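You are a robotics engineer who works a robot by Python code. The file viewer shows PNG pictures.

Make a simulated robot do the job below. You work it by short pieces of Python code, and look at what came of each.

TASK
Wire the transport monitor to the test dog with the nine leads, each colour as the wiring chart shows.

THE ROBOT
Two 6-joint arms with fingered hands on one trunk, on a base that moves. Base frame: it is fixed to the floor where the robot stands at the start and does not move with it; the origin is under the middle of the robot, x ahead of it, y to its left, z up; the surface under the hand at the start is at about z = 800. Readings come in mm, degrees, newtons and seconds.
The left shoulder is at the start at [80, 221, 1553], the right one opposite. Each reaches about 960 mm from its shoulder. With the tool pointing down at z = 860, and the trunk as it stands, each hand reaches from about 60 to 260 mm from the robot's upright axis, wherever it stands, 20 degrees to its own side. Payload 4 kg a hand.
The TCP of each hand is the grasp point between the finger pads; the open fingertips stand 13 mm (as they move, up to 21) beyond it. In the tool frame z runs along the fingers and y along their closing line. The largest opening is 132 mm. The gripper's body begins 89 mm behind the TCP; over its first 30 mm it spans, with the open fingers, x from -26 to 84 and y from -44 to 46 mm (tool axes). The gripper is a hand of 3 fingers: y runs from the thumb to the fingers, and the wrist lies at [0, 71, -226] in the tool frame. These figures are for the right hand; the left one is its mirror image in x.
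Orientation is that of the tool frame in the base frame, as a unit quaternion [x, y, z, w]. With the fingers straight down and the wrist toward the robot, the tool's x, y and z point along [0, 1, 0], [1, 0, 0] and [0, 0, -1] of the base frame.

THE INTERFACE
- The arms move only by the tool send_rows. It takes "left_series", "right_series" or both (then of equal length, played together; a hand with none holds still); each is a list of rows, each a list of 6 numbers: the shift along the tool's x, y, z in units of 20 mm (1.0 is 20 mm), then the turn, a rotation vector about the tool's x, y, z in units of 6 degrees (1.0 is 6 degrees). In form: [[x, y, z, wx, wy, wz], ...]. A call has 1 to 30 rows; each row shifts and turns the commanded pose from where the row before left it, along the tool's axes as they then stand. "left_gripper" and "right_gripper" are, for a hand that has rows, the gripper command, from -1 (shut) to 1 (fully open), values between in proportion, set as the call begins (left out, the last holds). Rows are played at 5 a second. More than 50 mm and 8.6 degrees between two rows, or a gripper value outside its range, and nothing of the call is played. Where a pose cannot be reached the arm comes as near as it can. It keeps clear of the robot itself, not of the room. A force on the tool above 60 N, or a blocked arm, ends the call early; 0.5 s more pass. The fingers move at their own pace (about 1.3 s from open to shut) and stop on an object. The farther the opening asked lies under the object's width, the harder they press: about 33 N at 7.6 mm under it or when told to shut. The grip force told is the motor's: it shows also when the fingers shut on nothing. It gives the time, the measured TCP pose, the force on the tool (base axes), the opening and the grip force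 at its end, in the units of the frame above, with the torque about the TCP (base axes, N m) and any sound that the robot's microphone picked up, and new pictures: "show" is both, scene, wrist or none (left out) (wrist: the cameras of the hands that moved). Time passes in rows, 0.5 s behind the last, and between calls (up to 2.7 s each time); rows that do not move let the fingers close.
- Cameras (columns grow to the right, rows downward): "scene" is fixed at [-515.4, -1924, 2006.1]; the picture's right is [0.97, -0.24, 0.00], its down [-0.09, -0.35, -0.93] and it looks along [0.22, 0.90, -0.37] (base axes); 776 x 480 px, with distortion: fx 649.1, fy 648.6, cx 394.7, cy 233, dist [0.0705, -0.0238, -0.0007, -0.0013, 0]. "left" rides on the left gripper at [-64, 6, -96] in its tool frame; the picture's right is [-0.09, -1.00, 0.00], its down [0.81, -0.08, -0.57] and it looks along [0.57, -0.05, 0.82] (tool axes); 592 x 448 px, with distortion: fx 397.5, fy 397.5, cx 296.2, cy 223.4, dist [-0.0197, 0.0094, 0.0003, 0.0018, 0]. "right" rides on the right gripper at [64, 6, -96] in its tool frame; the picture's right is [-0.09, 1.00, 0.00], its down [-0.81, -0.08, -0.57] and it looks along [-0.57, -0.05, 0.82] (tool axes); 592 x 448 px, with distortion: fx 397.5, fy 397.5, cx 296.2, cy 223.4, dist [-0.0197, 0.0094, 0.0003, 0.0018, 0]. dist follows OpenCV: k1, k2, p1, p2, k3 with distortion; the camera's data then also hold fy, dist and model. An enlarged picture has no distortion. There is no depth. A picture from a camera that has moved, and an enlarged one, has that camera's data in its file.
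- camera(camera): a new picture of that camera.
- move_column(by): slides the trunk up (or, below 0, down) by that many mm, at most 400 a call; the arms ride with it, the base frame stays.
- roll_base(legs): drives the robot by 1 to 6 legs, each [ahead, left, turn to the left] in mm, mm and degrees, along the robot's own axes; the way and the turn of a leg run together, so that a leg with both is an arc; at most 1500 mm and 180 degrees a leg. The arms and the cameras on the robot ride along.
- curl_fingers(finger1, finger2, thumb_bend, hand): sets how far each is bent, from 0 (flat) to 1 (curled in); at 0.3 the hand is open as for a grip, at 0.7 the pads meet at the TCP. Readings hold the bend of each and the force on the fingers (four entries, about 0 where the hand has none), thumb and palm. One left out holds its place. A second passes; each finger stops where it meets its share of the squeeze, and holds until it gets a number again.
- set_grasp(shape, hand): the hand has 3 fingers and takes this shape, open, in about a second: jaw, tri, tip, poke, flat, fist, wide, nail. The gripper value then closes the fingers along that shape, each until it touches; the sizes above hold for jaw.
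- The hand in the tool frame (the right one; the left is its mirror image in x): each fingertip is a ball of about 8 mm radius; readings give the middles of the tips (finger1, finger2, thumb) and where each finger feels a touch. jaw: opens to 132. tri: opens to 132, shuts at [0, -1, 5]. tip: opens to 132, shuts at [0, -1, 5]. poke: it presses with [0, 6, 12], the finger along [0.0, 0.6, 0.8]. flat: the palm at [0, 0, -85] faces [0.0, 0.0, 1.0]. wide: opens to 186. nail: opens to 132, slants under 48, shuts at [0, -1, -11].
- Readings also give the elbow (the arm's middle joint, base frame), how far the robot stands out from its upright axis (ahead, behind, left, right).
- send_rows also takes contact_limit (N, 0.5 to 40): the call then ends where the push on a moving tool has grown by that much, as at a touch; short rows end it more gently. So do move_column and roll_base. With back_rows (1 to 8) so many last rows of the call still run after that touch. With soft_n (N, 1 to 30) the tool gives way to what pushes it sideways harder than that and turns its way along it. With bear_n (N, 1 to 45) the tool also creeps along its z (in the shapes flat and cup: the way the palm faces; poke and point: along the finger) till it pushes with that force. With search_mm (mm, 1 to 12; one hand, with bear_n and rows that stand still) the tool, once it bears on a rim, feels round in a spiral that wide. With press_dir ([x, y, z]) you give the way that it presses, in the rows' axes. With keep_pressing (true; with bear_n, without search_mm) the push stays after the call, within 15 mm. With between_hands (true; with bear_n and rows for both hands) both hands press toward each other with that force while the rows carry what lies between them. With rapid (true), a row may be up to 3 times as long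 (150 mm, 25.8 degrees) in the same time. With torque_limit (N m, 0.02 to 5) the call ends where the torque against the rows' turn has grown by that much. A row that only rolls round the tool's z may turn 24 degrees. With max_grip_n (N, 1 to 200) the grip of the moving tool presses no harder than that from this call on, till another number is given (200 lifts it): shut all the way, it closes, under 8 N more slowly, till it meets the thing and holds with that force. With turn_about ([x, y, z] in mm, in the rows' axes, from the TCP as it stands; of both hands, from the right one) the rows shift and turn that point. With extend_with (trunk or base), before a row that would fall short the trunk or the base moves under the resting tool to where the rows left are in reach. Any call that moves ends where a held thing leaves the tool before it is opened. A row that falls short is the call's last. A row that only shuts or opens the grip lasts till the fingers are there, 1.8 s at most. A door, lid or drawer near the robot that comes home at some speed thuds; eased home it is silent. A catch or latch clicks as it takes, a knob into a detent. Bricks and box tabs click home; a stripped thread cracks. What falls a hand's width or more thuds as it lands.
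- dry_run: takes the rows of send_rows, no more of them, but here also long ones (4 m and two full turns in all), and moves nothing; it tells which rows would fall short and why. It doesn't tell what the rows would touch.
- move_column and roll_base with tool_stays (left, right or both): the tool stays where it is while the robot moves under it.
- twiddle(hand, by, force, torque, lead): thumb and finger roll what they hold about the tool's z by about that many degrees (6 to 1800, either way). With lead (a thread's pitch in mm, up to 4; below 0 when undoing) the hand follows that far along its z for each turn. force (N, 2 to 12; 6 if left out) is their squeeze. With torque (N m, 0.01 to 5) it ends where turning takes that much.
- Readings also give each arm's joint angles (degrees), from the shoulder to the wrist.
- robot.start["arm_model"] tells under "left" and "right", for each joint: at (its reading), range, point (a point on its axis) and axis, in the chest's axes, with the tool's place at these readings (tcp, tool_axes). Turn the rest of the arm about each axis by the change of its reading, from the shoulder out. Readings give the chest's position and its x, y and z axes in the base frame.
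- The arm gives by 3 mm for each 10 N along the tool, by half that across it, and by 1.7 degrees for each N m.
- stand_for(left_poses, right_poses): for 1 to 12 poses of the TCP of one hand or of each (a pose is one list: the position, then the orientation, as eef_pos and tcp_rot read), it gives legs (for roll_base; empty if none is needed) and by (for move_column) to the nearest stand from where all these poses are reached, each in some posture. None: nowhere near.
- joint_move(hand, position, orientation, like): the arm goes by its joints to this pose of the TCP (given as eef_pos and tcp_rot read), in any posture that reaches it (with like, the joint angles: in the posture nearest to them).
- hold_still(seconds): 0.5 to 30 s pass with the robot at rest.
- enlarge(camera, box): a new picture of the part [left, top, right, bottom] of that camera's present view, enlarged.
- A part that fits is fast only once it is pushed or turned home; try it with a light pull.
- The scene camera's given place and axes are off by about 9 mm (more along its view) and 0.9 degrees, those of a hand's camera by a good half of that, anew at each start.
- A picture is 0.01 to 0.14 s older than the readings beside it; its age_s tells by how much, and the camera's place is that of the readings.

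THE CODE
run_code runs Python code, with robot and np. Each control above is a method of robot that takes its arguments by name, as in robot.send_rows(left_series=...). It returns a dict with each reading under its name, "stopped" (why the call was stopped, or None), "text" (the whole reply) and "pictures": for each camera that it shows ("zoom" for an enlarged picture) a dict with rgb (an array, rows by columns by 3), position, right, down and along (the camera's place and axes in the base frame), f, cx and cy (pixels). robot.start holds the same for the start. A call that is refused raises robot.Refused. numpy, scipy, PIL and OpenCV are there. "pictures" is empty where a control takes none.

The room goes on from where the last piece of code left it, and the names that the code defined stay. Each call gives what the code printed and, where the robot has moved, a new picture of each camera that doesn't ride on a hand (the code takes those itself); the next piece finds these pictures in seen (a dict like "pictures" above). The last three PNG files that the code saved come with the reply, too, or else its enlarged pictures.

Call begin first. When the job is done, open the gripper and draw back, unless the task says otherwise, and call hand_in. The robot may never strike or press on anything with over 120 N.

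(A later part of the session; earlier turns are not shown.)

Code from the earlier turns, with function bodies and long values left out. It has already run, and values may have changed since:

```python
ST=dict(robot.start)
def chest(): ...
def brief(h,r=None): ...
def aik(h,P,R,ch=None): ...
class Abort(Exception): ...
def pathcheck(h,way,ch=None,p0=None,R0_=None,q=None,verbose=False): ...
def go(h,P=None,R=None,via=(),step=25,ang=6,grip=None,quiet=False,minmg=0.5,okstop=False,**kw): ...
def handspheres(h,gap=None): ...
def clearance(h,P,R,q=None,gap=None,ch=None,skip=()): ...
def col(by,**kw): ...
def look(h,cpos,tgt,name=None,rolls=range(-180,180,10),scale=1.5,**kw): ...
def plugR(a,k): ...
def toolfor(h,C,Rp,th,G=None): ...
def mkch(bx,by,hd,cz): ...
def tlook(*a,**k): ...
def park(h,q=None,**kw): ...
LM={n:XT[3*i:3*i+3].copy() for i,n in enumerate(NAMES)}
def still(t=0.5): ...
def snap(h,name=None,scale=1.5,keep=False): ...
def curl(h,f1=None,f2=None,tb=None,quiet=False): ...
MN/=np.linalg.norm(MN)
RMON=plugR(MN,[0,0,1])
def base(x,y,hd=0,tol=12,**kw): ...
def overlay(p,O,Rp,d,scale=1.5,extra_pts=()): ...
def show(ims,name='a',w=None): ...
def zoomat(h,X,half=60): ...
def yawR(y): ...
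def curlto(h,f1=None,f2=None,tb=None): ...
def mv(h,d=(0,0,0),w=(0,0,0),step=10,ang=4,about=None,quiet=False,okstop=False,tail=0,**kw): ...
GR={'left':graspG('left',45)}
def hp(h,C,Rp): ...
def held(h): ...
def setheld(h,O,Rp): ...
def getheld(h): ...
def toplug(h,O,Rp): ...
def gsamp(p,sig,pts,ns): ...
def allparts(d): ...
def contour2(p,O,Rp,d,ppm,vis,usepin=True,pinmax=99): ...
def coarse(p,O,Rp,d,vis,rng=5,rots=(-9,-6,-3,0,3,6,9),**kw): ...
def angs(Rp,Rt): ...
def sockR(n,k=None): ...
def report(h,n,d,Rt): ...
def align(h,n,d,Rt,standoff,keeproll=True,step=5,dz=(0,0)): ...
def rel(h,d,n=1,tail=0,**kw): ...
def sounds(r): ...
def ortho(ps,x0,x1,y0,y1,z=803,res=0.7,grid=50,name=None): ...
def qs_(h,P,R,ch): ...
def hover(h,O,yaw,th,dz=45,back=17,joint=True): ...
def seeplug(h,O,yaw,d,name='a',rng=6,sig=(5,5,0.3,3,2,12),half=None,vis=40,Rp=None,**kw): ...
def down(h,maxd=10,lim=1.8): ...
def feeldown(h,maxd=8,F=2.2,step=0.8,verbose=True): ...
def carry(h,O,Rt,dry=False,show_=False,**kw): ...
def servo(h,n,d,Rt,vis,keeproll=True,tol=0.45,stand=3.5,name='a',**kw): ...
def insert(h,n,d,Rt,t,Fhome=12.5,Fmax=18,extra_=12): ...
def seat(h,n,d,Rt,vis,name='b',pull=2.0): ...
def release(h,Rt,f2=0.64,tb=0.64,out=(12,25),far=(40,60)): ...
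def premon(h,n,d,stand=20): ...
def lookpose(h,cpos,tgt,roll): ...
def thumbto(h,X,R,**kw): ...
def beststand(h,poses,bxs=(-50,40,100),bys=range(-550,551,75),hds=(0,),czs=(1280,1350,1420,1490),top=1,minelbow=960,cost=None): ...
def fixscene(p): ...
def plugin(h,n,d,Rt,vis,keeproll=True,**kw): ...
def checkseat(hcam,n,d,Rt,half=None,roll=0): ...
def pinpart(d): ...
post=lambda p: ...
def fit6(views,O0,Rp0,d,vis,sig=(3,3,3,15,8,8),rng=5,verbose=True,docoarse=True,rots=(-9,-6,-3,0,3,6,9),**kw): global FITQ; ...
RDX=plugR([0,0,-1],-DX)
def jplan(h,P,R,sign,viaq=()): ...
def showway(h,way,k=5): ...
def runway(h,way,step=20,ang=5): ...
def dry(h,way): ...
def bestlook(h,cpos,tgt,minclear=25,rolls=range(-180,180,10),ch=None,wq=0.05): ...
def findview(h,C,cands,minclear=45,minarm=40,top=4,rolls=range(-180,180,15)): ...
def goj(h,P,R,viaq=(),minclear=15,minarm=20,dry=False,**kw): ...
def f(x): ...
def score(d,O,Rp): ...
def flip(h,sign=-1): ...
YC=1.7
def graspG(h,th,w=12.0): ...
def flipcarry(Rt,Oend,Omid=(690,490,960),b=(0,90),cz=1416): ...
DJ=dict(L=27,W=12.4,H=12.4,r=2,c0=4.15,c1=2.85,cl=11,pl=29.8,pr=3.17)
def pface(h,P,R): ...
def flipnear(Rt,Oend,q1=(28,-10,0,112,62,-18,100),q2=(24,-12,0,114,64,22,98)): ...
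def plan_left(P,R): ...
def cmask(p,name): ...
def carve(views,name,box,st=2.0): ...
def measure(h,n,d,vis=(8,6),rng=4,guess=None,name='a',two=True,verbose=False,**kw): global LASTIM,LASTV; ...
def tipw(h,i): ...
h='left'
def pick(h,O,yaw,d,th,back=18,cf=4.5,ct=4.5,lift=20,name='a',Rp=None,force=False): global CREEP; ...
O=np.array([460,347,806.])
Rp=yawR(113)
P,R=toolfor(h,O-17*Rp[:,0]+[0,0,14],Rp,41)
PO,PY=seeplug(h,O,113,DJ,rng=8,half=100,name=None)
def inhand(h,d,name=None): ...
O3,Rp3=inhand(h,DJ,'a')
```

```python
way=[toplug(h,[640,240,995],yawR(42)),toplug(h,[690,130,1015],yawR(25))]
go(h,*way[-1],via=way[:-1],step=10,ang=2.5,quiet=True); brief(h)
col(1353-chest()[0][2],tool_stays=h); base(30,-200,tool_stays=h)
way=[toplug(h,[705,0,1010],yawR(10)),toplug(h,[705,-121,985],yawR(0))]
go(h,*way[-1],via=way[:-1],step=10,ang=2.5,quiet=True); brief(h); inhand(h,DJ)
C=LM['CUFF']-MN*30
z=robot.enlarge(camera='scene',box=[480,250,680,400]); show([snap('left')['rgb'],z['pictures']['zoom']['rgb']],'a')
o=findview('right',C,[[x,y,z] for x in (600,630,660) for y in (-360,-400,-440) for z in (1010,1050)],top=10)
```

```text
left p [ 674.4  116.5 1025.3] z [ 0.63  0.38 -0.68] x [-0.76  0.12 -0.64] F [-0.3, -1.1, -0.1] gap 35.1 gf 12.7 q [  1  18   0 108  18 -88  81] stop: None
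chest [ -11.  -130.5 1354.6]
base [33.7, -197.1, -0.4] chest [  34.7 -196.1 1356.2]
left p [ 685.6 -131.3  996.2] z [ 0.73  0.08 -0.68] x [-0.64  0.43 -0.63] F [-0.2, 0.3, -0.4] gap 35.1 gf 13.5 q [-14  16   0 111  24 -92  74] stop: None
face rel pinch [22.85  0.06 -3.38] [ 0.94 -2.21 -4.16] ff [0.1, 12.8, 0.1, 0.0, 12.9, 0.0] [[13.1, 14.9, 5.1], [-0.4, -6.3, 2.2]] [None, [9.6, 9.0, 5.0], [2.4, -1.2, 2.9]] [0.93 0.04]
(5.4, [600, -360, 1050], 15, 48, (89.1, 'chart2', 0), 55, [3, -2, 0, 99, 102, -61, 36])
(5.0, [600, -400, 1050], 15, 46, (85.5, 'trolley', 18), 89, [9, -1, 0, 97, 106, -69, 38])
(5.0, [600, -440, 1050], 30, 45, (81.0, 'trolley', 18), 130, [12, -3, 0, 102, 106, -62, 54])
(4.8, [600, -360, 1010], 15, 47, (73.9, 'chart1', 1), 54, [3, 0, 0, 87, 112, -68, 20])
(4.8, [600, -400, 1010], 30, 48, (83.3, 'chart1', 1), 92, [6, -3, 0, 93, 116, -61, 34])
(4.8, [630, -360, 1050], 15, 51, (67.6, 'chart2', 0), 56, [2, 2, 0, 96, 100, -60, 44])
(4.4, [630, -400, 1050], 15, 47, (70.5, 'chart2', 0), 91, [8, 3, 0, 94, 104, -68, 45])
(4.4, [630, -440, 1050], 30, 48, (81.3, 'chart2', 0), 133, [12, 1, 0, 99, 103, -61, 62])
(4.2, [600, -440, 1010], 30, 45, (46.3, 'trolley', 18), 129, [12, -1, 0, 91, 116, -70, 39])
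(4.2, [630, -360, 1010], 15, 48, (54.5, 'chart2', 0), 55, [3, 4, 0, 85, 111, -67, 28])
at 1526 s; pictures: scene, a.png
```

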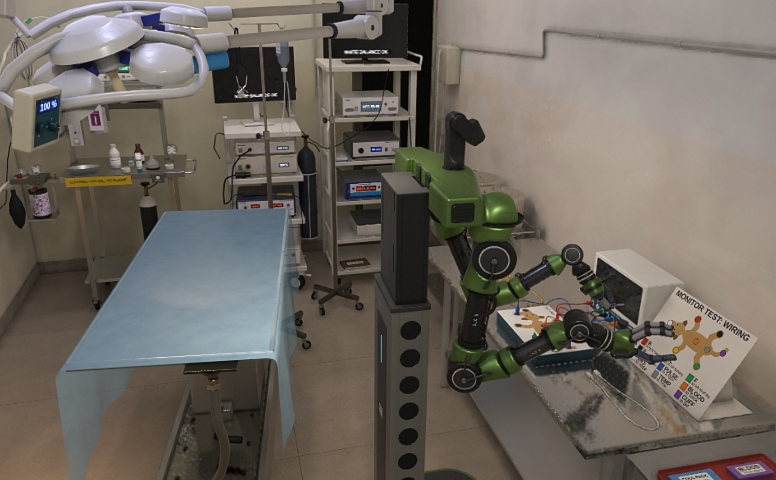

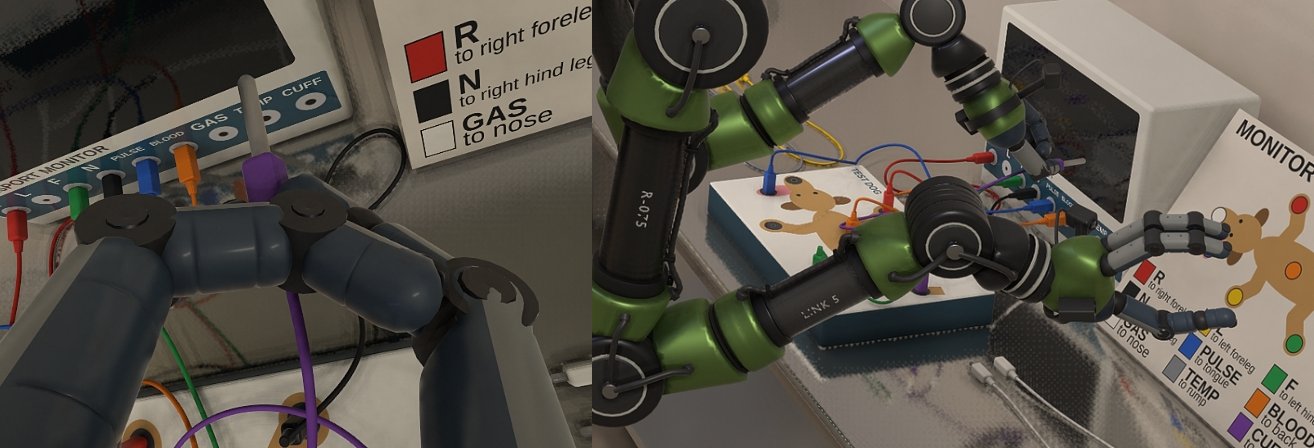

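```python
O3,Rp3=inhand(h,DJ); setheld(h,O3,Rp3)
O=LM['CUFF']-MN*(DJ['pl']+14)
go(h,*toplug(h,O,RMON),via=[toplug(h,O-MN*20+[0,0,60],RMON)],step=10,ang=2.5,quiet=True); brief(h)
O3,Rp3=inhand(h,DJ); setheld(h,O3,Rp3)
p=look('right',[625,-410,1045],C,rolls=range(10,35,5))
show([snap('right')['rgb'],snap('left')['rgb']],'b')
measure('left','CUFF',DJ,vis=(8,10),rng=6); report('left','CUFF',DJ,RMON); Cc,Rg=held(h); print(Rg.T@(getheld(h)[0]-Cc))
```

```text
face rel pinch [22.84  0.06 -3.39] [ 1.25 -2.23 -4.15] ff [0.1, 12.8, 0.1, 0.0, 12.9, 0.0] [[13.1, 14.9, 5.1], [-0.4, -6.3, 2.2]] [None, [9.6, 9.0, 5.0], [2.4, -1.2, 2.9]] [0.94 0.04]
left p [ 731.1 -126.1  859.8] z [ 0.73  0.05 -0.68] x [-0.64  0.41 -0.65] F [-0.3, 0.8, 0.2] gap 35.1 gf 12.9 q [-12  16   0  87  29 -70  62] stop: None
face rel pinch [21.07  0.02 -3.7 ] [-0.52 -6.17 -5.82] ff [0.0, 12.9, 0.1, 0.1, 12.8, 0.0] [[13.1, 14.9, 5.1], [-0.4, -6.3, 2.2]] [None, [8.7, 10.1, 5.3], [3.2, -0.4, 3.4]] [0.99 0.04]
roll 25 P [ 671.31 -322.14  985.97]
goj right [  8.   0.   0.  98. 105. -61.  52.] clear (78.0, 'chart2', 0) arm 120.0 z 983.0 1121.0
 left loc [0.2 0.2 1.3] right loc [-0.1  0.1 -0.1] fit [0.92 0.07]
tip rel CUFF (axial,lat,up) [-16.21   1.43   2.99] roll,pitch,yaw [-1.8  -3.34 -1.14]
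[20.69 -0.07 -1.36]
at 1535 s; pictures: scene, b.png, a.png
```

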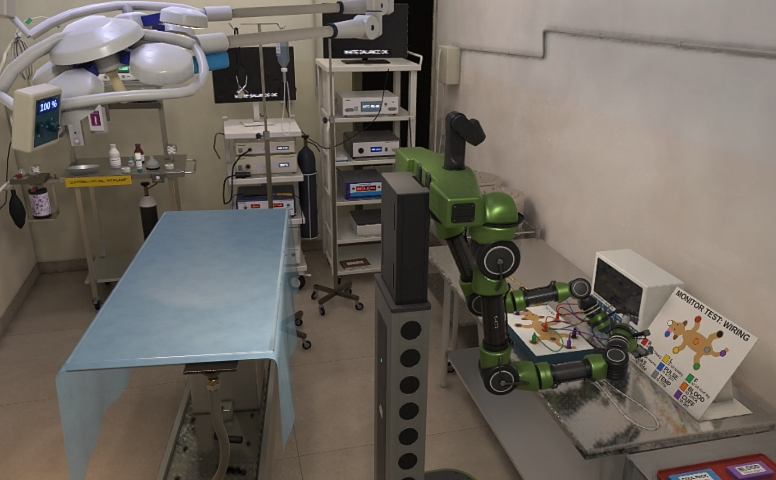

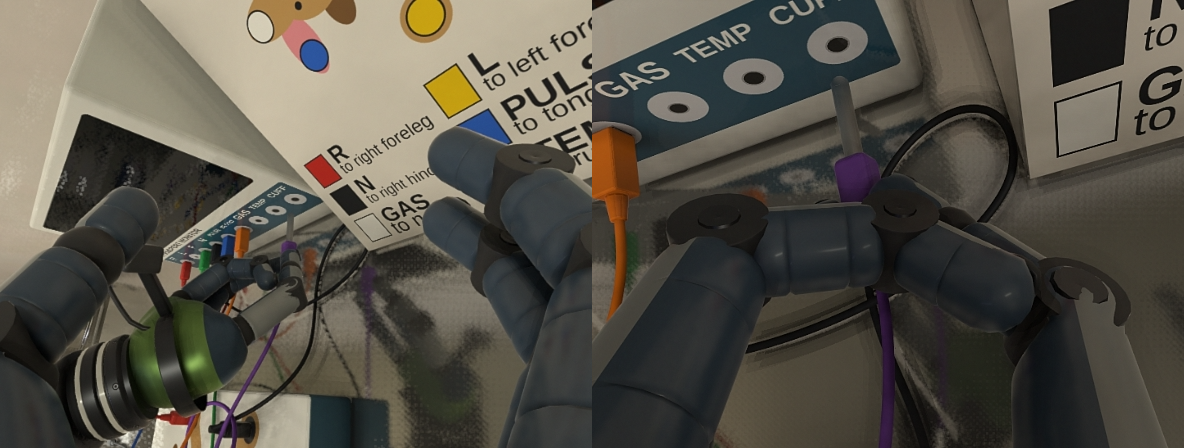

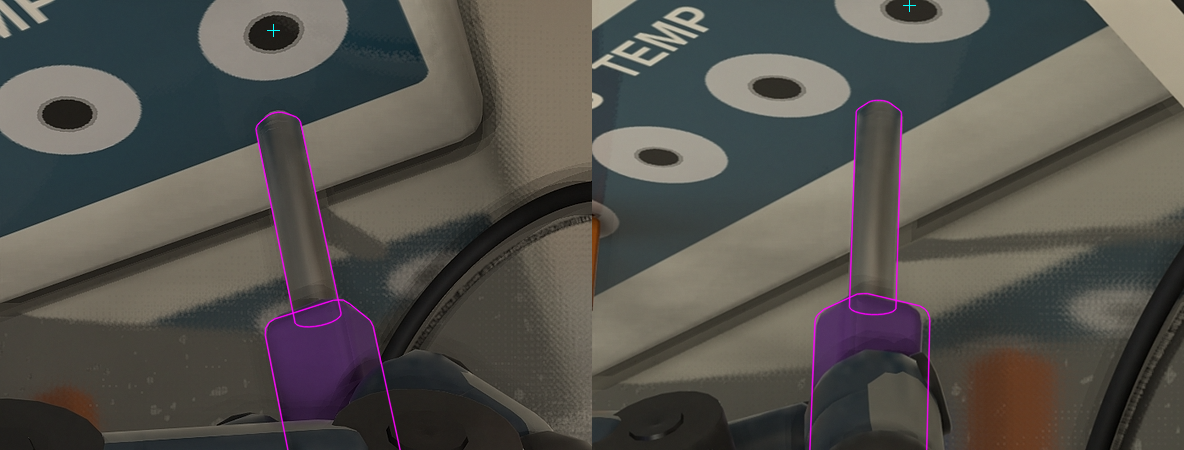

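```python
t=servo('left','CUFF',DJ,RMON,(8,4),keeproll=True,name='a'); print(ST['left_mean force'],ST['left_finger forces'])
```

```text
left loc [-0.6  0.4  0.3] right loc [-0.1  0.1 -0.1] fit [0.89 0.06]
tip rel CUFF (axial,lat,up) [-3.42 -0.52  0.34] roll,pitch,yaw [-0.46  0.42 -0.27]
[-0.01, -0.36, -0.22] [0.0, 12.9, 0.0, 0.0, 12.7, 0.1]
at 1537 s; pictures: scene, a.png
```

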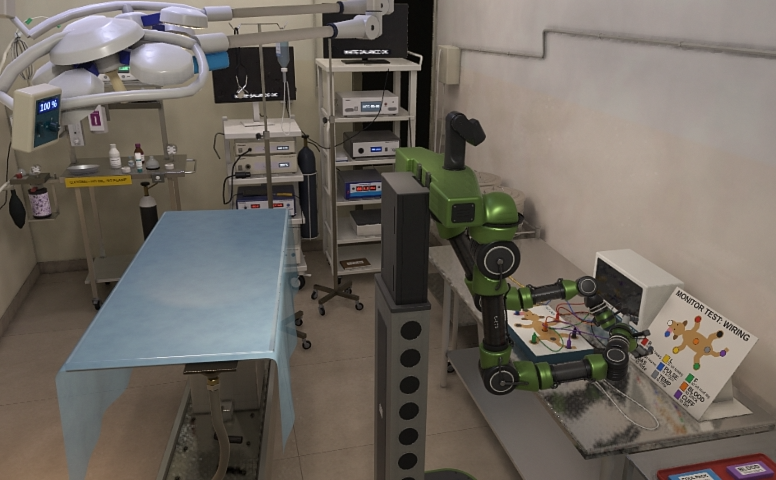

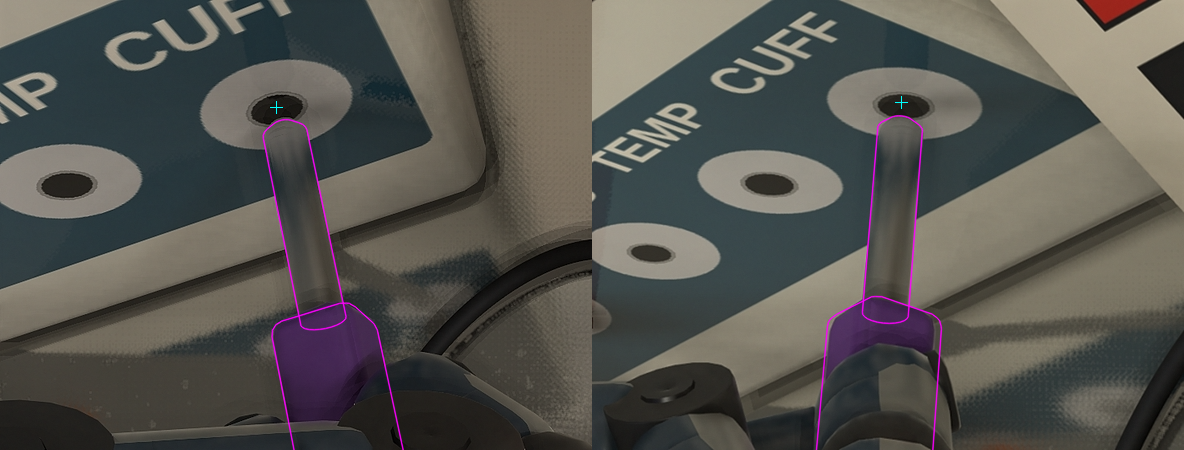

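```python
insert('left','CUFF',DJ,RMON,t); g=seat('left','CUFF',DJ,RMON,(8,4),name='a'); print(ST['left_finger forces'])
```

```text
0.0:0.2 1.5:0.4 3.0:0.3 4.5:0.0 6.0:0.6 7.5:0.4 9.0:0.5 10.5:1.3 12.0:3.1 13.5:5.1 15.0:4.8 16.5:4.4 18.0:3.0 19.5:5.8 21.0:7.4 22.5:9.3 24.0:10.0 25.5:11.4 27.0:12.3 28.5:11.0 30.0:11.4 31.5:11.4 33.0:10.7['heard: snap'] 34.5:11.1(2,-0) 36.0:12.1 37.5:14.8(2,0) snapped True
pull -6.2 -4.0 -1.9 -0.1 2.8
 left loc [-0.2  0.4  0.1] right loc [0. 0. 0.] fit [0.77 0.08]
face rel socket [-0.08 -0.01  1.22] [  0.06 -13.89  -0.47]
[0.0, 12.5, 0.0, 0.1, 11.3, 0.1]
at 1563 s; pictures: scene, a.png
```

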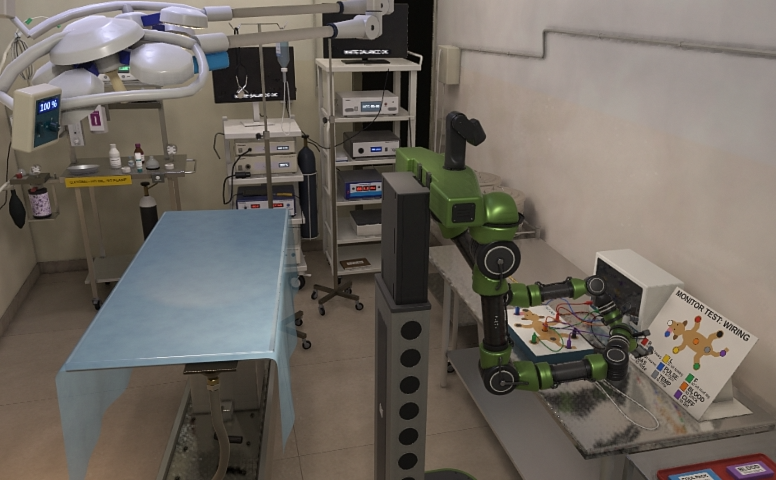

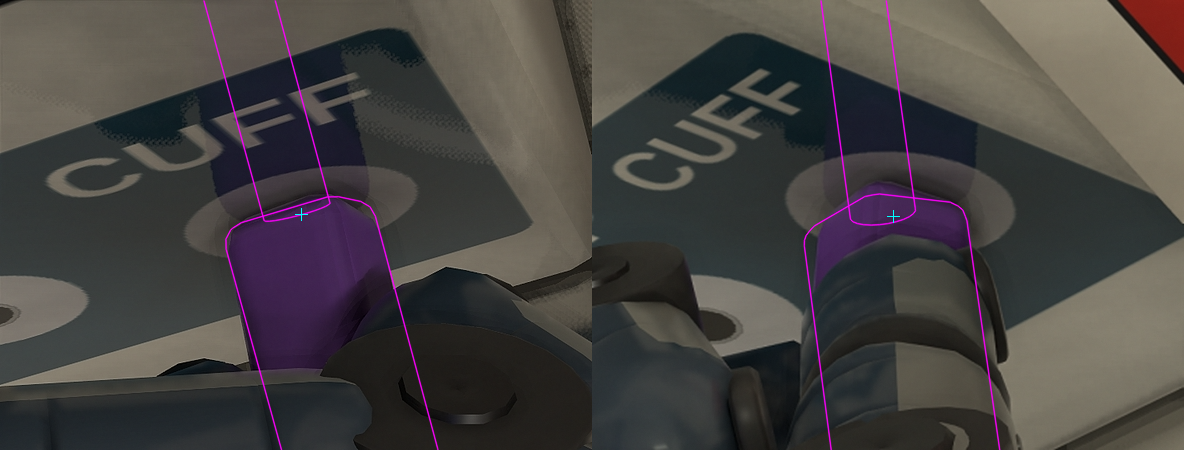

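```python
release('left',RMON,f2=0.64,tb=0.645,out=(12,25),far=(40,90))
a,b=checkseat('right','CUFF',DJ,RMON); show([a,b],'a')
```

```text
released F [0.43, 0.53, -0.3] [0.1, 0.2, 0.0, 0.0, 0.0, 0.0]
F [-1.3, 0.0, -1.2] []
F [0.0, -0.2, -0.2] []
CUFF face rel socket [-1.3   0.09 -0.08] [-16.08   1.85   3.46]
at 1568 s; pictures: scene, a.png
```

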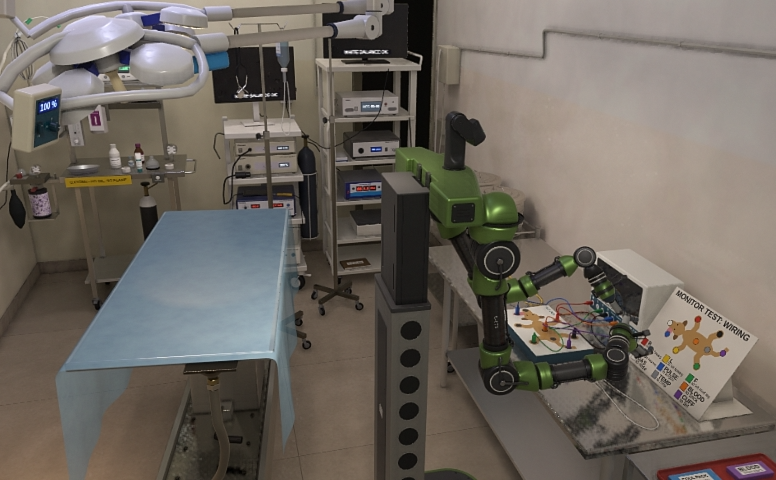

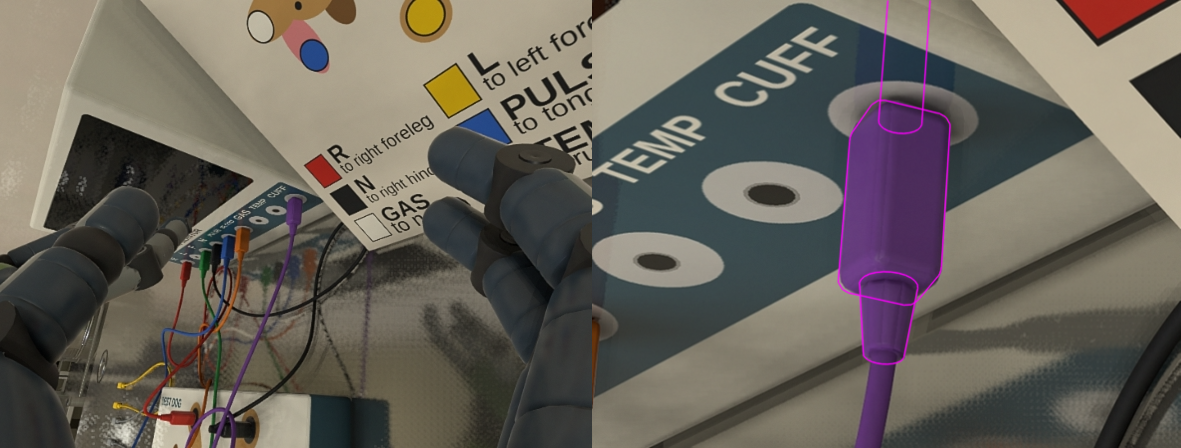

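```python
mv('right',[-30,-20,50]); park('right')
mv('left',[-20,0,50]); curlto('left',0.3,0.3,0.3)
col(1416-chest()[0][2]); base(20,-100)
p1=tlook('left',[560,0,1230],[590,0,830])
o1=ortho([p1],380,830,-250,300,z=846,res=0.7)
p3=tlook('left',[470,-120,1160],[540,-50,850])
show([p1['rgb'],p3['rgb']],'a'); show([o1],'b')
```

```text
right p [ 641.6 -343.7 1037.4] z [ 0.84  0.46 -0.27] x [ 0.52 -0.61  0.6 ] F [0.6, 0.2, 0.1] gap 84.1 gf 0.1 q [ 12  -3   0 111 100 -63  63] stop: None
   err [-1.  -0.6  0.8] 0.0
goj right [ 20. -14.   0. 140.   0. -62.  20.] clear (123.5, 'trolley', 18) arm 126.0 z 1024.0 1133.0
left p [ 704.8 -130.1 1024.8] z [ 0.69  0.06 -0.72] x [-0.68  0.4  -0.61] F [0.5, -1.0, 0.5] gap 34.5 gf 0.1 q [-13  22   0 108  27 -97  78] stop: None
   err [-0.2 -0.3  0.8] 0.11
bend [0.3, 0.3, 0.29] tips [[-12.1, 74.2, 4.8], [12.2, 74.2, 5.8], [-0.3, -74.3, 3.6]]
chest [  34.7 -195.6 1416.8]
base [17.8, -97.9, -0.1] chest [  22.1 -100.9 1416.8]
roll 0 P [ 570.64    0.   1114.96]
goj left [ -8.   9.   0. 132.  36. -99.  98.] clear (114.0, 'monitor', 1) arm 296.0 z 1091.0 1116.0
roll 20 P [ 496.72  -95.82 1050.23]
goj left [-29.  -3.   0. 133.  20. -93.  84.] clear (168.7, 'dog', 2) arm 235.0 z 1050.0 1106.0
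at 1588 s; pictures: scene, a.png, b.png
```

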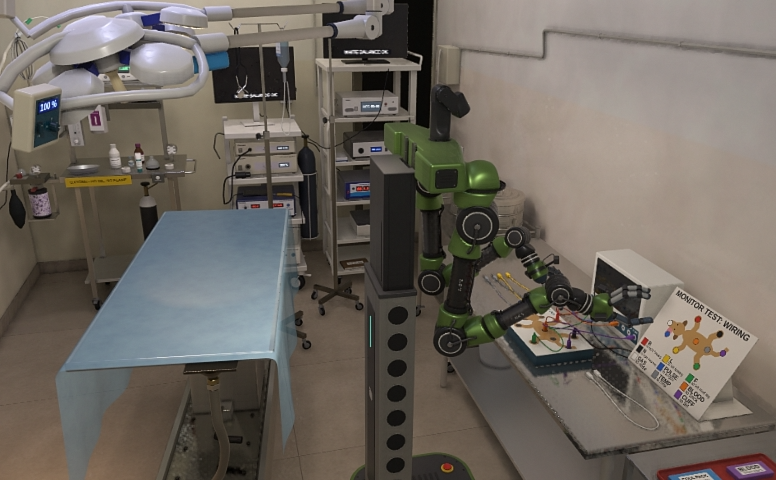

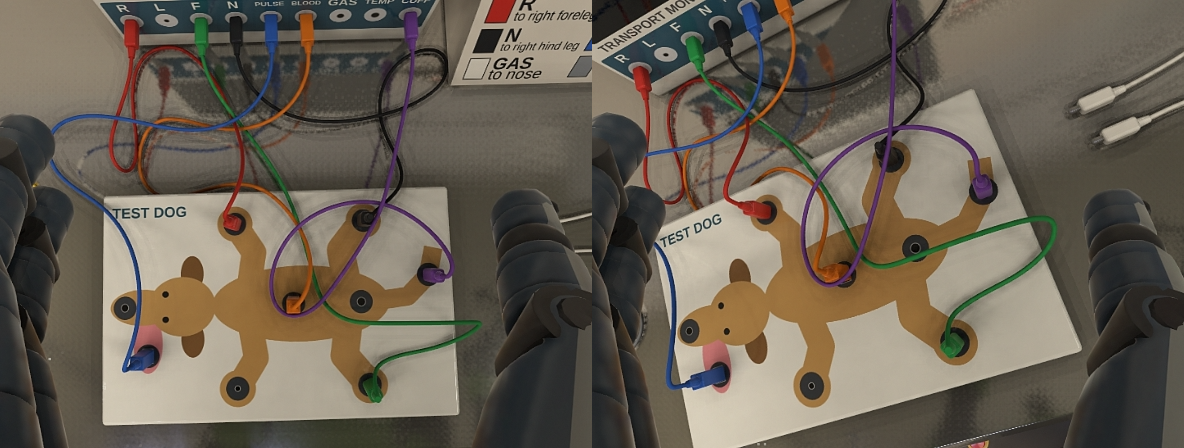

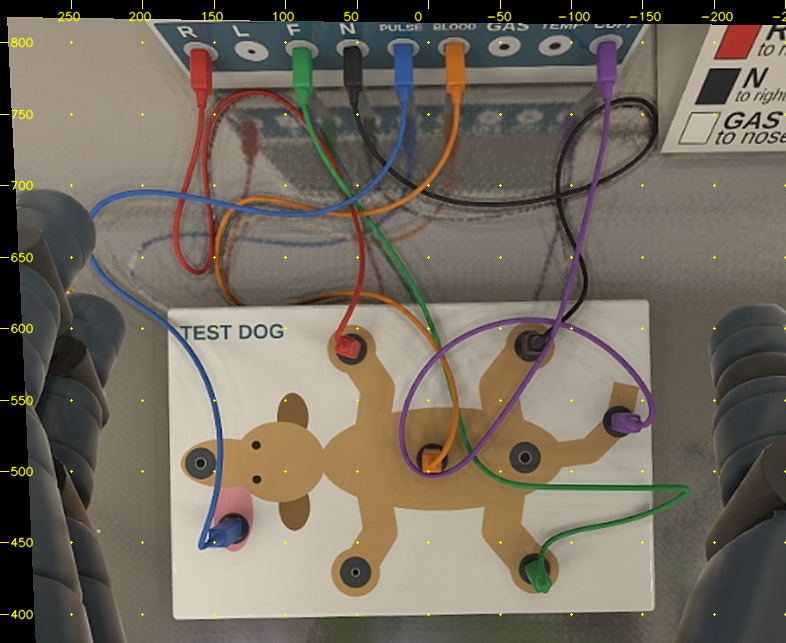

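```python
print(handspheres('left',12).round())
def plugclear(h,P,R,names,top=42):
    L=handspheres(h,12); Cn=P+L[:,:3]@R.T; out={}
    for n in names:
        a=LM[n]; zc=np.clip(Cn[:,2],a[2],a[2]+top); d=np.linalg.norm(Cn-np.c_[np.full(len(Cn),a[0]),np.full(len(Cn),a[1]),zc],axis=1)-L[:,3]-8
        out[n]=(round(float(d.min())),int(d.argmin()))
    return out
for n,others in (('rump',['LH','back','tail','RH']),('nose',['tongue','RF','LF']),('LF',['tongue','LH','back'])):
  for th in (38,42):
    for az in (-60,-40,-20,0,20,40):
        k=np.array([-np.cos(np.radians(az)),np.sin(np.radians(az)),0]); Rt=plugR([0,0,-1],k)
        P,R=toolfor('left',LM[n]+[0,0,17]+k*4,Rt,th); print(n,th,az,plugclear('left',P,R,others),clearance('left',P,R,gap=12))
```

```text
[[  12.   14.    5.    8.]
 [ -12.   14.    5.    8.]
 [   0.  -14.    4.    8.]
 [  13.   26.  -15.   10.]
 [  13.   38.  -35.   12.]
 [  13.   36.  -62.   13.]
 [ -13.   26.  -15.   10.]
 [ -13.   38.  -35.   12.]
 [ -13.   36.  -62.   13.]
 [   0.  -26.  -15.   10.]
 [   0.  -38.  -35.   12.]
 [   0.  -36.  -62.   13.]
 [   0.   22. -105.   26.]
 [   0.  -22. -105.   26.]
 [   0.    0. -130.   42.]
 [ -64.    6. -106.   21.]
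 [ -35.    6. -115.   22.]
 [   0.   35. -180.   40.]
 [   0.   71. -226.   52.]]
rump 38 -60 {'LH': (21, 10), 'back': (44, 2), 'tail': (1, 4), 'RH': (53, 0)} (-5.6, 'dog', 1)
rump 38 -40 {'LH': (26, 11), 'back': (37, 9), 'tail': (15, 4), 'RH': (57, 0)} (-5.6, 'dog', 1)
rump 38 -20 {'LH': (21, 8), 'back': (27, 10), 'tail': (32, 4), 'RH': (62, 0)} (-5.6, 'dog', 1)
rump 38 0 {'LH': (-4, 8), 'back': (15, 10), 'tail': (43, 3), 'RH': (67, 2)} (-5.6, 'dog', 1)
rump 38 20 {'LH': (-7, 8), 'back': (8, 10), 'tail': (48, 0), 'RH': (61, 2)} (-5.6, 'dog', 1)
rump 38 40 {'LH': (7, 4), 'back': (12, 10), 'tail': (53, 0), 'RH': (55, 2)} (-5.6, 'dog', 1)
rump 42 -60 {'LH': (19, 10), 'back': (44, 2), 'tail': (0, 4), 'RH': (53, 0)} (-6.8, 'dog', 1)
rump 42 -40 {'LH': (22, 11), 'back': (39, 9), 'tail': (15, 4), 'RH': (57, 0)} (-6.8, 'dog', 1)
rump 42 -20 {'LH': (20, 8), 'back': (29, 9), 'tail': (33, 3), 'RH': (62, 0)} (-6.8, 'dog', 1)
rump 42 0 {'LH': (-6, 8), 'back': (16, 10), 'tail': (44, 0), 'RH': (67, 0)} (-6.8, 'dog', 1)
rump 42 20 {'LH': (-9, 8), 'back': (7, 10), 'tail': (48, 0), 'RH': (61, 2)} (-6.8, 'dog', 1)
rump 42 40 {'LH': (6, 4), 'back': (9, 10), 'tail': (53, 0), 'RH': (55, 2)} (-6.8, 'dog', 1)
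nose 38 -60 {'tongue': (11, 10), 'RF': (68, 4), 'LF': (3, 15)} (-5.3, 'dog', 1)
nose 38 -40 {'tongue': (8, 6), 'RF': (82, 4), 'LF': (37, 12)} (-5.3, 'dog', 1)
nose 38 -20 {'tongue': (-4, 6), 'RF': (99, 4), 'LF': (46, 8)} (-5.3, 'dog', 1)
nose 38 0 {'tongue': (-10, 7), 'RF': (109, 0), 'LF': (60, 5)} (-5.3, 'dog', 1)
nose 38 20 {'tongue': (-17, 4), 'RF': (113, 0), 'LF': (73, 4)} (-5.3, 'dog', 1)
nose 38 40 {'tongue': (1, 4), 'RF': (118, 0), 'LF': (89, 4)} (-5.3, 'dog', 1)
nose 42 -60 {'tongue': (8, 10), 'RF': (68, 4), 'LF': (-4, 15)} (-6.4, 'dog', 1)
nose 42 -40 {'tongue': (8, 6), 'RF': (83, 4), 'LF': (30, 12)} (-6.4, 'dog', 1)
nose 42 -20 {'tongue': (-4, 6), 'RF': (100, 4), 'LF': (44, 8)} (-6.4, 'dog', 1)
nose 42 0 {'tongue': (-10, 7), 'RF': (109, 0), 'LF': (58, 5)} (-6.4, 'dog', 1)
nose 42 20 {'tongue': (-15, 4), 'RF': (113, 0), 'LF': (73, 4)} (-6.4, 'dog', 1)
nose 42 40 {'tongue': (2, 4), 'RF': (118, 0), 'LF': (89, 4)} (-6.4, 'dog', 1)
LF 38 -60 {'tongue': (76, 2), 'LH': (36, 8), 'back': (48, 4)} (-5.5, 'dog', 1)
LF 38 -40 {'tongue': (70, 2), 'LH': (50, 5), 'back': (64, 3)} (-5.5, 'dog', 1)
LF 38 -20 {'tongue': (62, 9), 'LH': (63, 4), 'back': (72, 0)} (-5.5, 'dog', 1)
LF 38 0 {'tongue': (49, 10), 'LH': (79, 4), 'back': (76, 0)} (-5.5, 'dog', 1)
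LF 38 20 {'tongue': (38, 10), 'LH': (95, 3), 'back': (81, 0)} (-5.5, 'dog', 1)
LF 38 40 {'tongue': (32, 10), 'LH': (102, 0), 'back': (81, 2)} (-5.5, 'dog', 1)
LF 42 -60 {'tongue': (76, 2), 'LH': (34, 8), 'back': (48, 4)} (-6.6, 'dog', 1)
LF 42 -40 {'tongue': (70, 2), 'LH': (49, 5), 'back': (64, 3)} (-6.6, 'dog', 1)
LF 42 -20 {'tongue': (63, 9), 'LH': (63, 4), 'back': (72, 0)} (-6.6, 'dog', 1)
LF 42 0 {'tongue': (51, 10), 'LH': (79, 4), 'back': (76, 0)} (-6.6, 'dog', 1)
LF 42 20 {'tongue': (38, 10), 'LH': (96, 3), 'back': (81, 0)} (-6.6, 'dog', 1)
LF 42 40 {'tongue': (31, 10), 'LH': (102, 0), 'back': (82, 2)} (-6.6, 'dog', 1)
at 1588 s; pictures: none, as the robot has not moved
```

```python
h='left'
RD3=plugR([0,0,-1],[-np.cos(np.radians(23)),-np.sin(np.radians(23)),0])
mv(h,[0,0,40]); base(-20,-40)
p2=tlook('left',[500,480,1150],[530,500,800]); show([ortho([p2],440,680,380,640,z=805,res=0.4,grid=20)],'b')
col(1353-chest()[0][2]); curlto('left',0.45,0.58,0.58)
hover('left',[498.6,564,806],91,40,dz=50)
PO,PY=seeplug('left',[498.6,564,806],91,DJ,rng=8,half=100); print(FITQ)
```

```text
left p [ 497.1  -94.6 1089.7] z [ 0.71 -0.01 -0.71] x [-0.62  0.47 -0.63] F [0.6, -0.3, -0.2] gap 134.4 gf 0.2 q [ -30    1    0  137   20 -100   88] stop: None
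   err [-0.3 -1.5 -0.3] 0.18
base [-21.6, -41.4, -0.1] chest [ -16.1  -41.7 1416.2]
roll -50 P [ 511.12  488.1  1035.29]
goj left [ 39.   8.   0. 116.  35. -82.  89.] clear (187.3, 'dog', 2) arm 251.0 z 1036.0 1086.0
chest [ -16.4  -40.  1353. ]
bend [0.45, 0.56, 0.57] tips [[-11.0, 50.1, 5.0], [11.5, 30.7, 5.8], [-0.2, -31.4, 3.9]]
goj left [ 29.  10.   0.  94.  -5. -61. 107.] clear (36.2, 'table', 2) arm 350.0 z 862.0 958.0
fit6 [ 0.27  0.42 -0.2   0.01 -0.81  0.17] coarse [(0.73, [-0.3, 0.0], 0)] pts [(278, 302)] med 0.08
plug at [498.17 564.26 805.8 ] yaw 91.2 roll,pitch [ 0.01 -0.81]
(0.9205298013245033, 0.08084309400157563)
at 1602 s; pictures: scene, b.png, a.png
```

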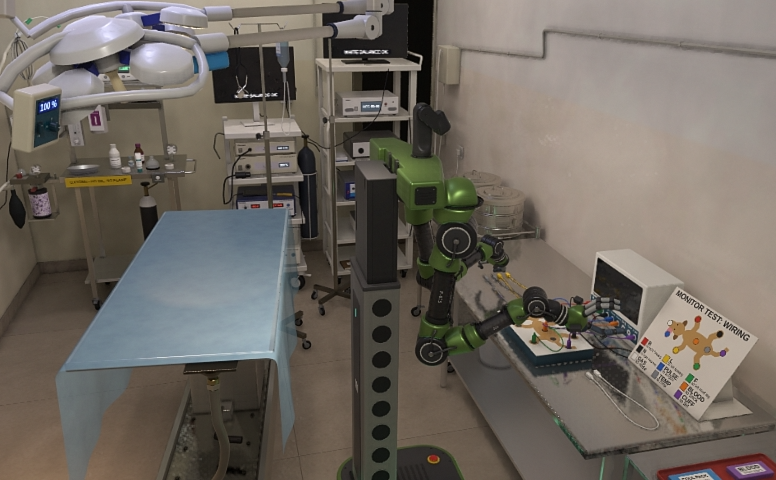

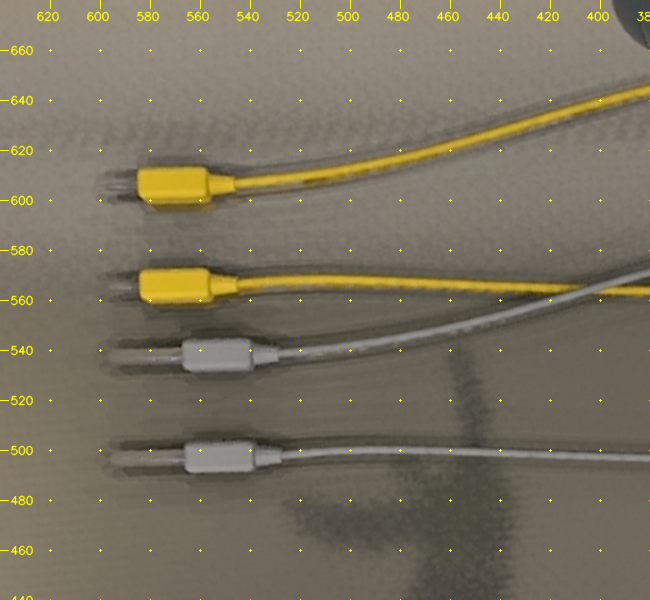

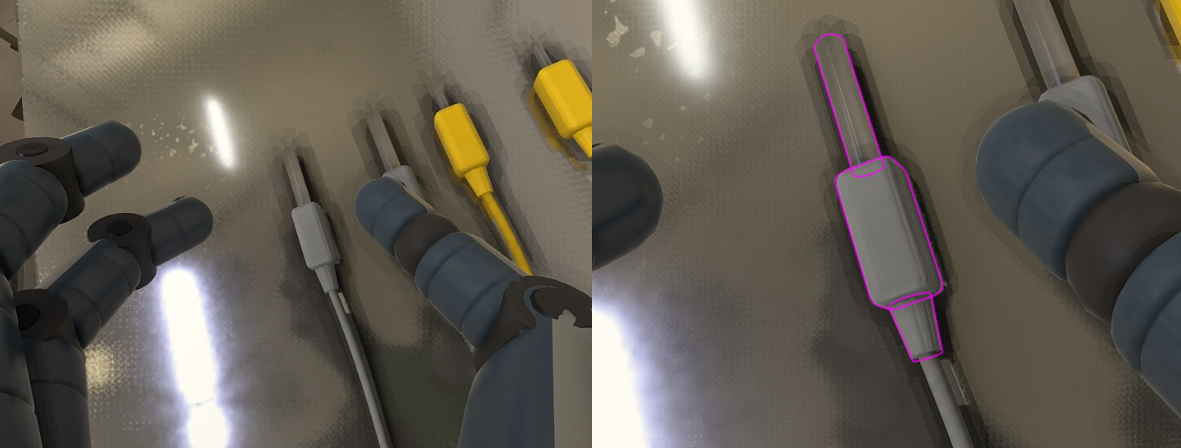

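```python
def pick(h,O,yaw,d,th,back=18,cf=4.5,ct=4.5,lift=22,name='a',Rp=None,force=False):
    Rp=yawR(yaw) if Rp is None else Rp; O=np.array(O,float); O[2]=806; GR[h]=graspG(h,th,d['W'])
    hy=np.sqrt((d['W']+12.3)**2-144)/2
    bf=lambda y:0.7-(y-8.3)/168; bt=lambda y:0.7-(-y-8.6)/168
    P,R=hp(h,O-back*Rp[:,0]+[0,0,26],Rp); go(h,P,R,step=10,ang=2,quiet=True)
    curlto(h,1.0,bf(YC+hy+cf),bt(YC-hy-ct)); rel(h,[0,0,-17],3,1)
    ok,ff=feeldown(h,10,F=5.5)
    pa=snap(h)
    if not force and (not ok or ff[1]>0.8 or ff[4]<0.5):
        show([pa['rgb']],name or 'a'); raise Abort('not down on the table with the thumb')
    r=curl(h,None,0.75,0.76,quiet=True); print('closed',r[h+'_fingertips'][1:],r[h+'_grasp_force'],r[h+'_wrist_force'])
    if r[h+'_grasp_force']<8: raise Abort('no grip')
    C=held(h)[0]; setheld(h,C+Rp[:,0]*back-Rp[:,2]*(10.3-d['H']/2),Rp)
    rel(h,[0,0,9],3,2); still(1)
    if ST[h+'_grasp_force']<11.5: curl(h,None,0.75,0.76,quiet=True); still(1)
    inhand(h,d)
    for dv in (-Rp[:,0]*12+[0,0,3],Rp[:,0]*8):
        rel(h,dv,2,1)
    still(2.5); O3,Rp3=inhand(h,d); C,Rg=held(h); z=zoomat(h,O3+Rp3[:,0]*5,80)
    if name: show([pa['rgb'],overlay(z,O3,Rp3,d,1)],name)
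    if Rg[:,0]@(O3-C)<15.5 or abs(angs(Rp3,Rg)[2])>14 or ST[h+'_grasp_force']<10: raise Abort('poor grasp')
    setheld(h,O3,Rp3); rel(h,[0,0,lift-12],2,1)
pick(h,PO,PY,DJ,40)
```

```text
bend [0.99, 0.64, 0.67] tips [[-12.3, -21.7, -43.4], [12.0, 18.4, 5.0], [-0.1, -13.9, 4.3]]
feel 6 Fz 5.62 tips z [814.96 811.12] ff [0.0, 0.1, 0.0, 0.0, 5.7, 0.1] [None, None, [4.6, -19.0, 14.4]]
closed [[12.5, 9.9, 3.8], [-0.4, -10.4, 3.8]] 14.0 [0.5, 0.6, 2.2]
face rel pinch [18.56 -0.14 -5.37] [ 3.2  -1.15  5.28] ff [0.0, 13.5, 0.0, 0.0, 13.6, 0.1] [[12.5, 9.9, 3.8], [0.2, -11.6, 4.9]] [None, [8.6, 5.2, 4.3], [3.2, -6.1, 3.9]] [0.99 0.04]
face rel pinch [18.61 -0.13 -5.47] [ 3.4  -0.96  5.19] ff [0.1, 13.6, 0.0, 0.0, 13.6, 0.1] [[12.5, 9.9, 3.8], [0.2, -11.6, 4.9]] [None, [9.3, 6.1, 3.3], [2.4, -6.0, 3.6]] [0.99 0.05]
at 1621 s; pictures: scene, a.png
```

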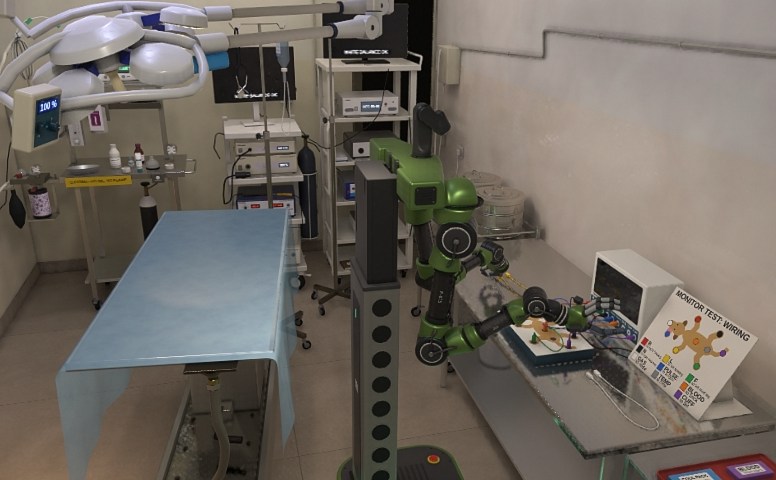

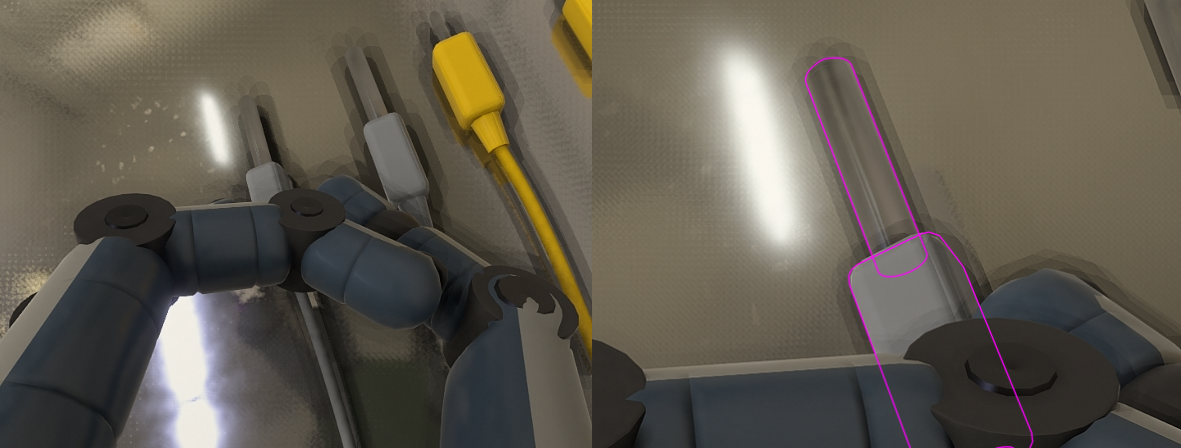

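```python
O,Rp=getheld(h)
go(h,*toplug(h,O+[-12,-10,40],Rp),step=7,ang=2,quiet=True); still(1); inhand(h,DJ)
go(h,*toplug(h,[445,500,950],yawR(88)),step=9,ang=2,quiet=True); still(0.5); inhand(h,DJ)
col(1416-chest()[0][2],tool_stays=h); brief(h)
flipnear(RDX,[460,330,1000]); inhand(h,DJ)
z=robot.enlarge(camera='scene',box=[440,220,640,380]); show([snap('left')['rgb'],z['pictures']['zoom']['rgb']],'a')
```

```text
face rel pinch [19.22  0.16 -6.55] [ 2.94 -1.98  5.02] ff [0.0, 13.7, 0.0, 0.1, 13.7, 0.0] [[12.5, 9.9, 3.8], [0.2, -11.6, 4.9]] [None, [9.2, 4.5, 3.5], [3.0, -6.9, 4.8]] [0.99 0.06]
face rel pinch [19.05  0.05 -6.28] [ 3.3  -2.27  4.94] ff [0.0, 13.8, 0.0, 0.0, 13.9, 0.0] [[12.5, 9.9, 3.8], [0.2, -11.6, 4.9]] [None, [8.9, 4.6, 3.6], [2.3, -5.8, 3.7]] [0.99 0.03]
chest [ -18.6  -39.7 1412.9]
left p [448.6 480.6 961. ] z [ 0.13  0.75 -0.65] x [-0.51 -0.51 -0.69] F [-0.7, -0.7, -0.4] gap 35.8 gf 13.6 q [ 29  -5   0 117   3 -67 101] stop: None
left p [ 544.3  404.8 1001.3] z [ 0.74  0.38 -0.56] x [ 0.21 -0.91 -0.35] F [0.7, 0.2, 0.0] gap 35.3 gf 14.0 q [ 29 -11   0 113  63 -18  99] stop: None
left p [ 486.3  482.9 1068.4] z [ 0.57  0.76 -0.32] x [ 0.74 -0.64 -0.19] F [0.4, 0.3, -0.8] gap 35.3 gf 13.4 q [ 24 -13   0 115  64  22  98] stop: None
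left p [ 448.8  331.  1019.6] z [ 0.66  0.13 -0.74] x [ 0.7  -0.48  0.53] F [-0.8, -0.6, 0.2] gap 35.3 gf 13.6 q [ 16 -21   0 136 145  51  67] stop: None
[[12.3, 9.7, 2.8], [0.2, -11.6, 4.9]] 13.6
face rel pinch [19.2  -0.47 -6.43] [ 3.87 -3.56  3.93] ff [0.0, 13.9, 0.0, 0.0, 13.9, 0.1] [[12.3, 9.7, 2.8], [0.2, -11.6, 4.9]] [None, [9.2, 4.2, 4.0], [3.1, -6.4, 4.4]] [0.99 0.05]
at 1639 s; pictures: scene, a.png
```

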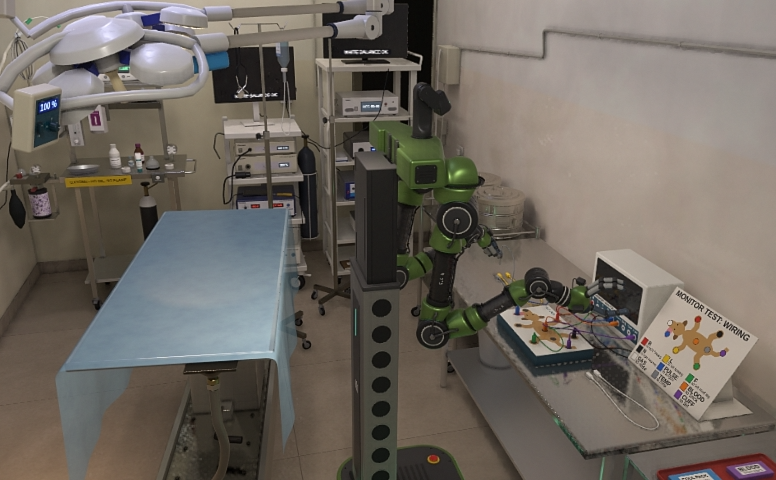

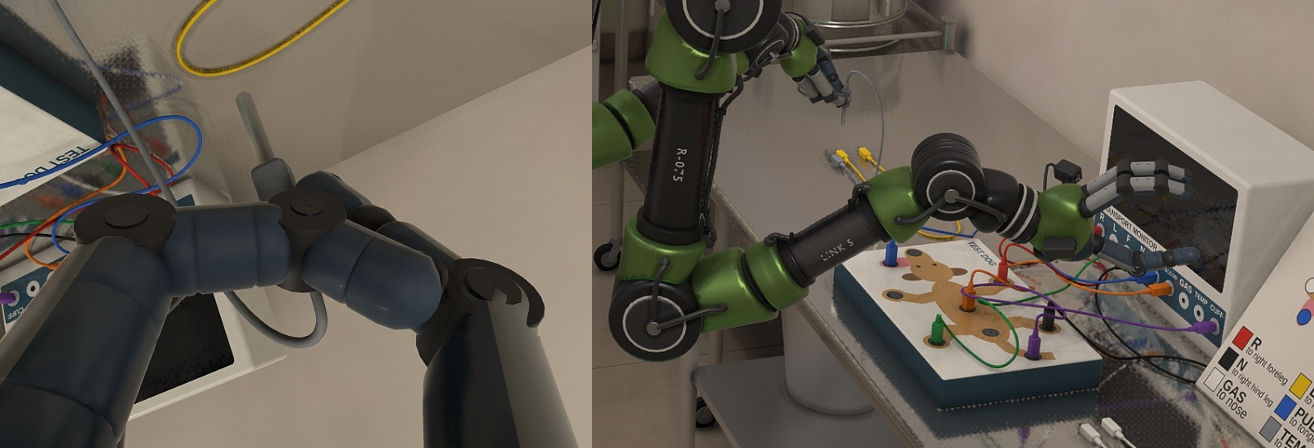

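```python
way=[toplug(h,[420,180,1010],RDX)]; print(pathcheck(h,way))
go(h,*way[0],step=10,ang=3,quiet=True)
base(-30,-150); O,Rp=getheld(h); print(O)
way=[toplug(h,[410,-60,1005],RDX),toplug(h,[480,-75,1000],RD3)]; print(pathcheck(h,way))
go(h,*way[1],via=way[:1],step=10,ang=3,quiet=True); brief(h); inhand(h,DJ)
for b in [(-30,-150),(0,-120),(0,-60),(-30,-60),(30,-150)]:
    ch=mkch(*b,0,1416); print(b,[[ (t[0].round().astype(int).tolist(),round(t[1])) for t in aik('left',*toplug(h,LM['rump']+[0,0,dz],RD3),ch) if t[0][5]>0][:1] for dz in (-5,70)])
z=robot.enlarge(camera='scene',box=[440,220,640,380]); show([snap('left')['rgb'],z['pictures']['zoom']['rgb']],'a')
```

```text
(np.float64(7.007579741758434), np.float64(3.9814578150788975), array([-25.15, -24.78,   0.  , 139.91, 116.07,  79.74,  92.94]))
base [-25.5, -150.0, -0.2] chest [ -26.9 -148.2 1414.6]
[ 410.89   75.41 1009.92]
(np.float64(-0.20338866340676987), np.float64(4.199918796117174), array([-44.48,   8.3 ,   0.  , 106.56,  99.57, 115.2 , 104.47]))
Traceback (most recent call last):
  File "code179", line 5, in <module>
    go(h,*way[1],via=way[:1],step=10,ang=3,quiet=True); brief(h); inhand(h,DJ)
    ~~^^^^^^^^^^^^^^^^^^^^^^^^^^^^^^^^^^^^^^^^^^^^^^^^
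  File "code11", line 25, in go
    if mg<minmg or jump>45: raise Abort(f'path check {h}: margin {mg:.1f} jump {jump:.1f} q {q.round()}')
                            ^^^^^^^^^^^^^^^^^^^^^^^^^^^^^^^^^^^^^^^^^^^^^^^^^^^^^^^^^^^^^^^^^^^^^^^^^^^^^
Abort: path check left: margin -0.2 jump 4.2 q [-44.   8.   0. 107. 100. 115. 104.]
at 1645 s; pictures: scene
```

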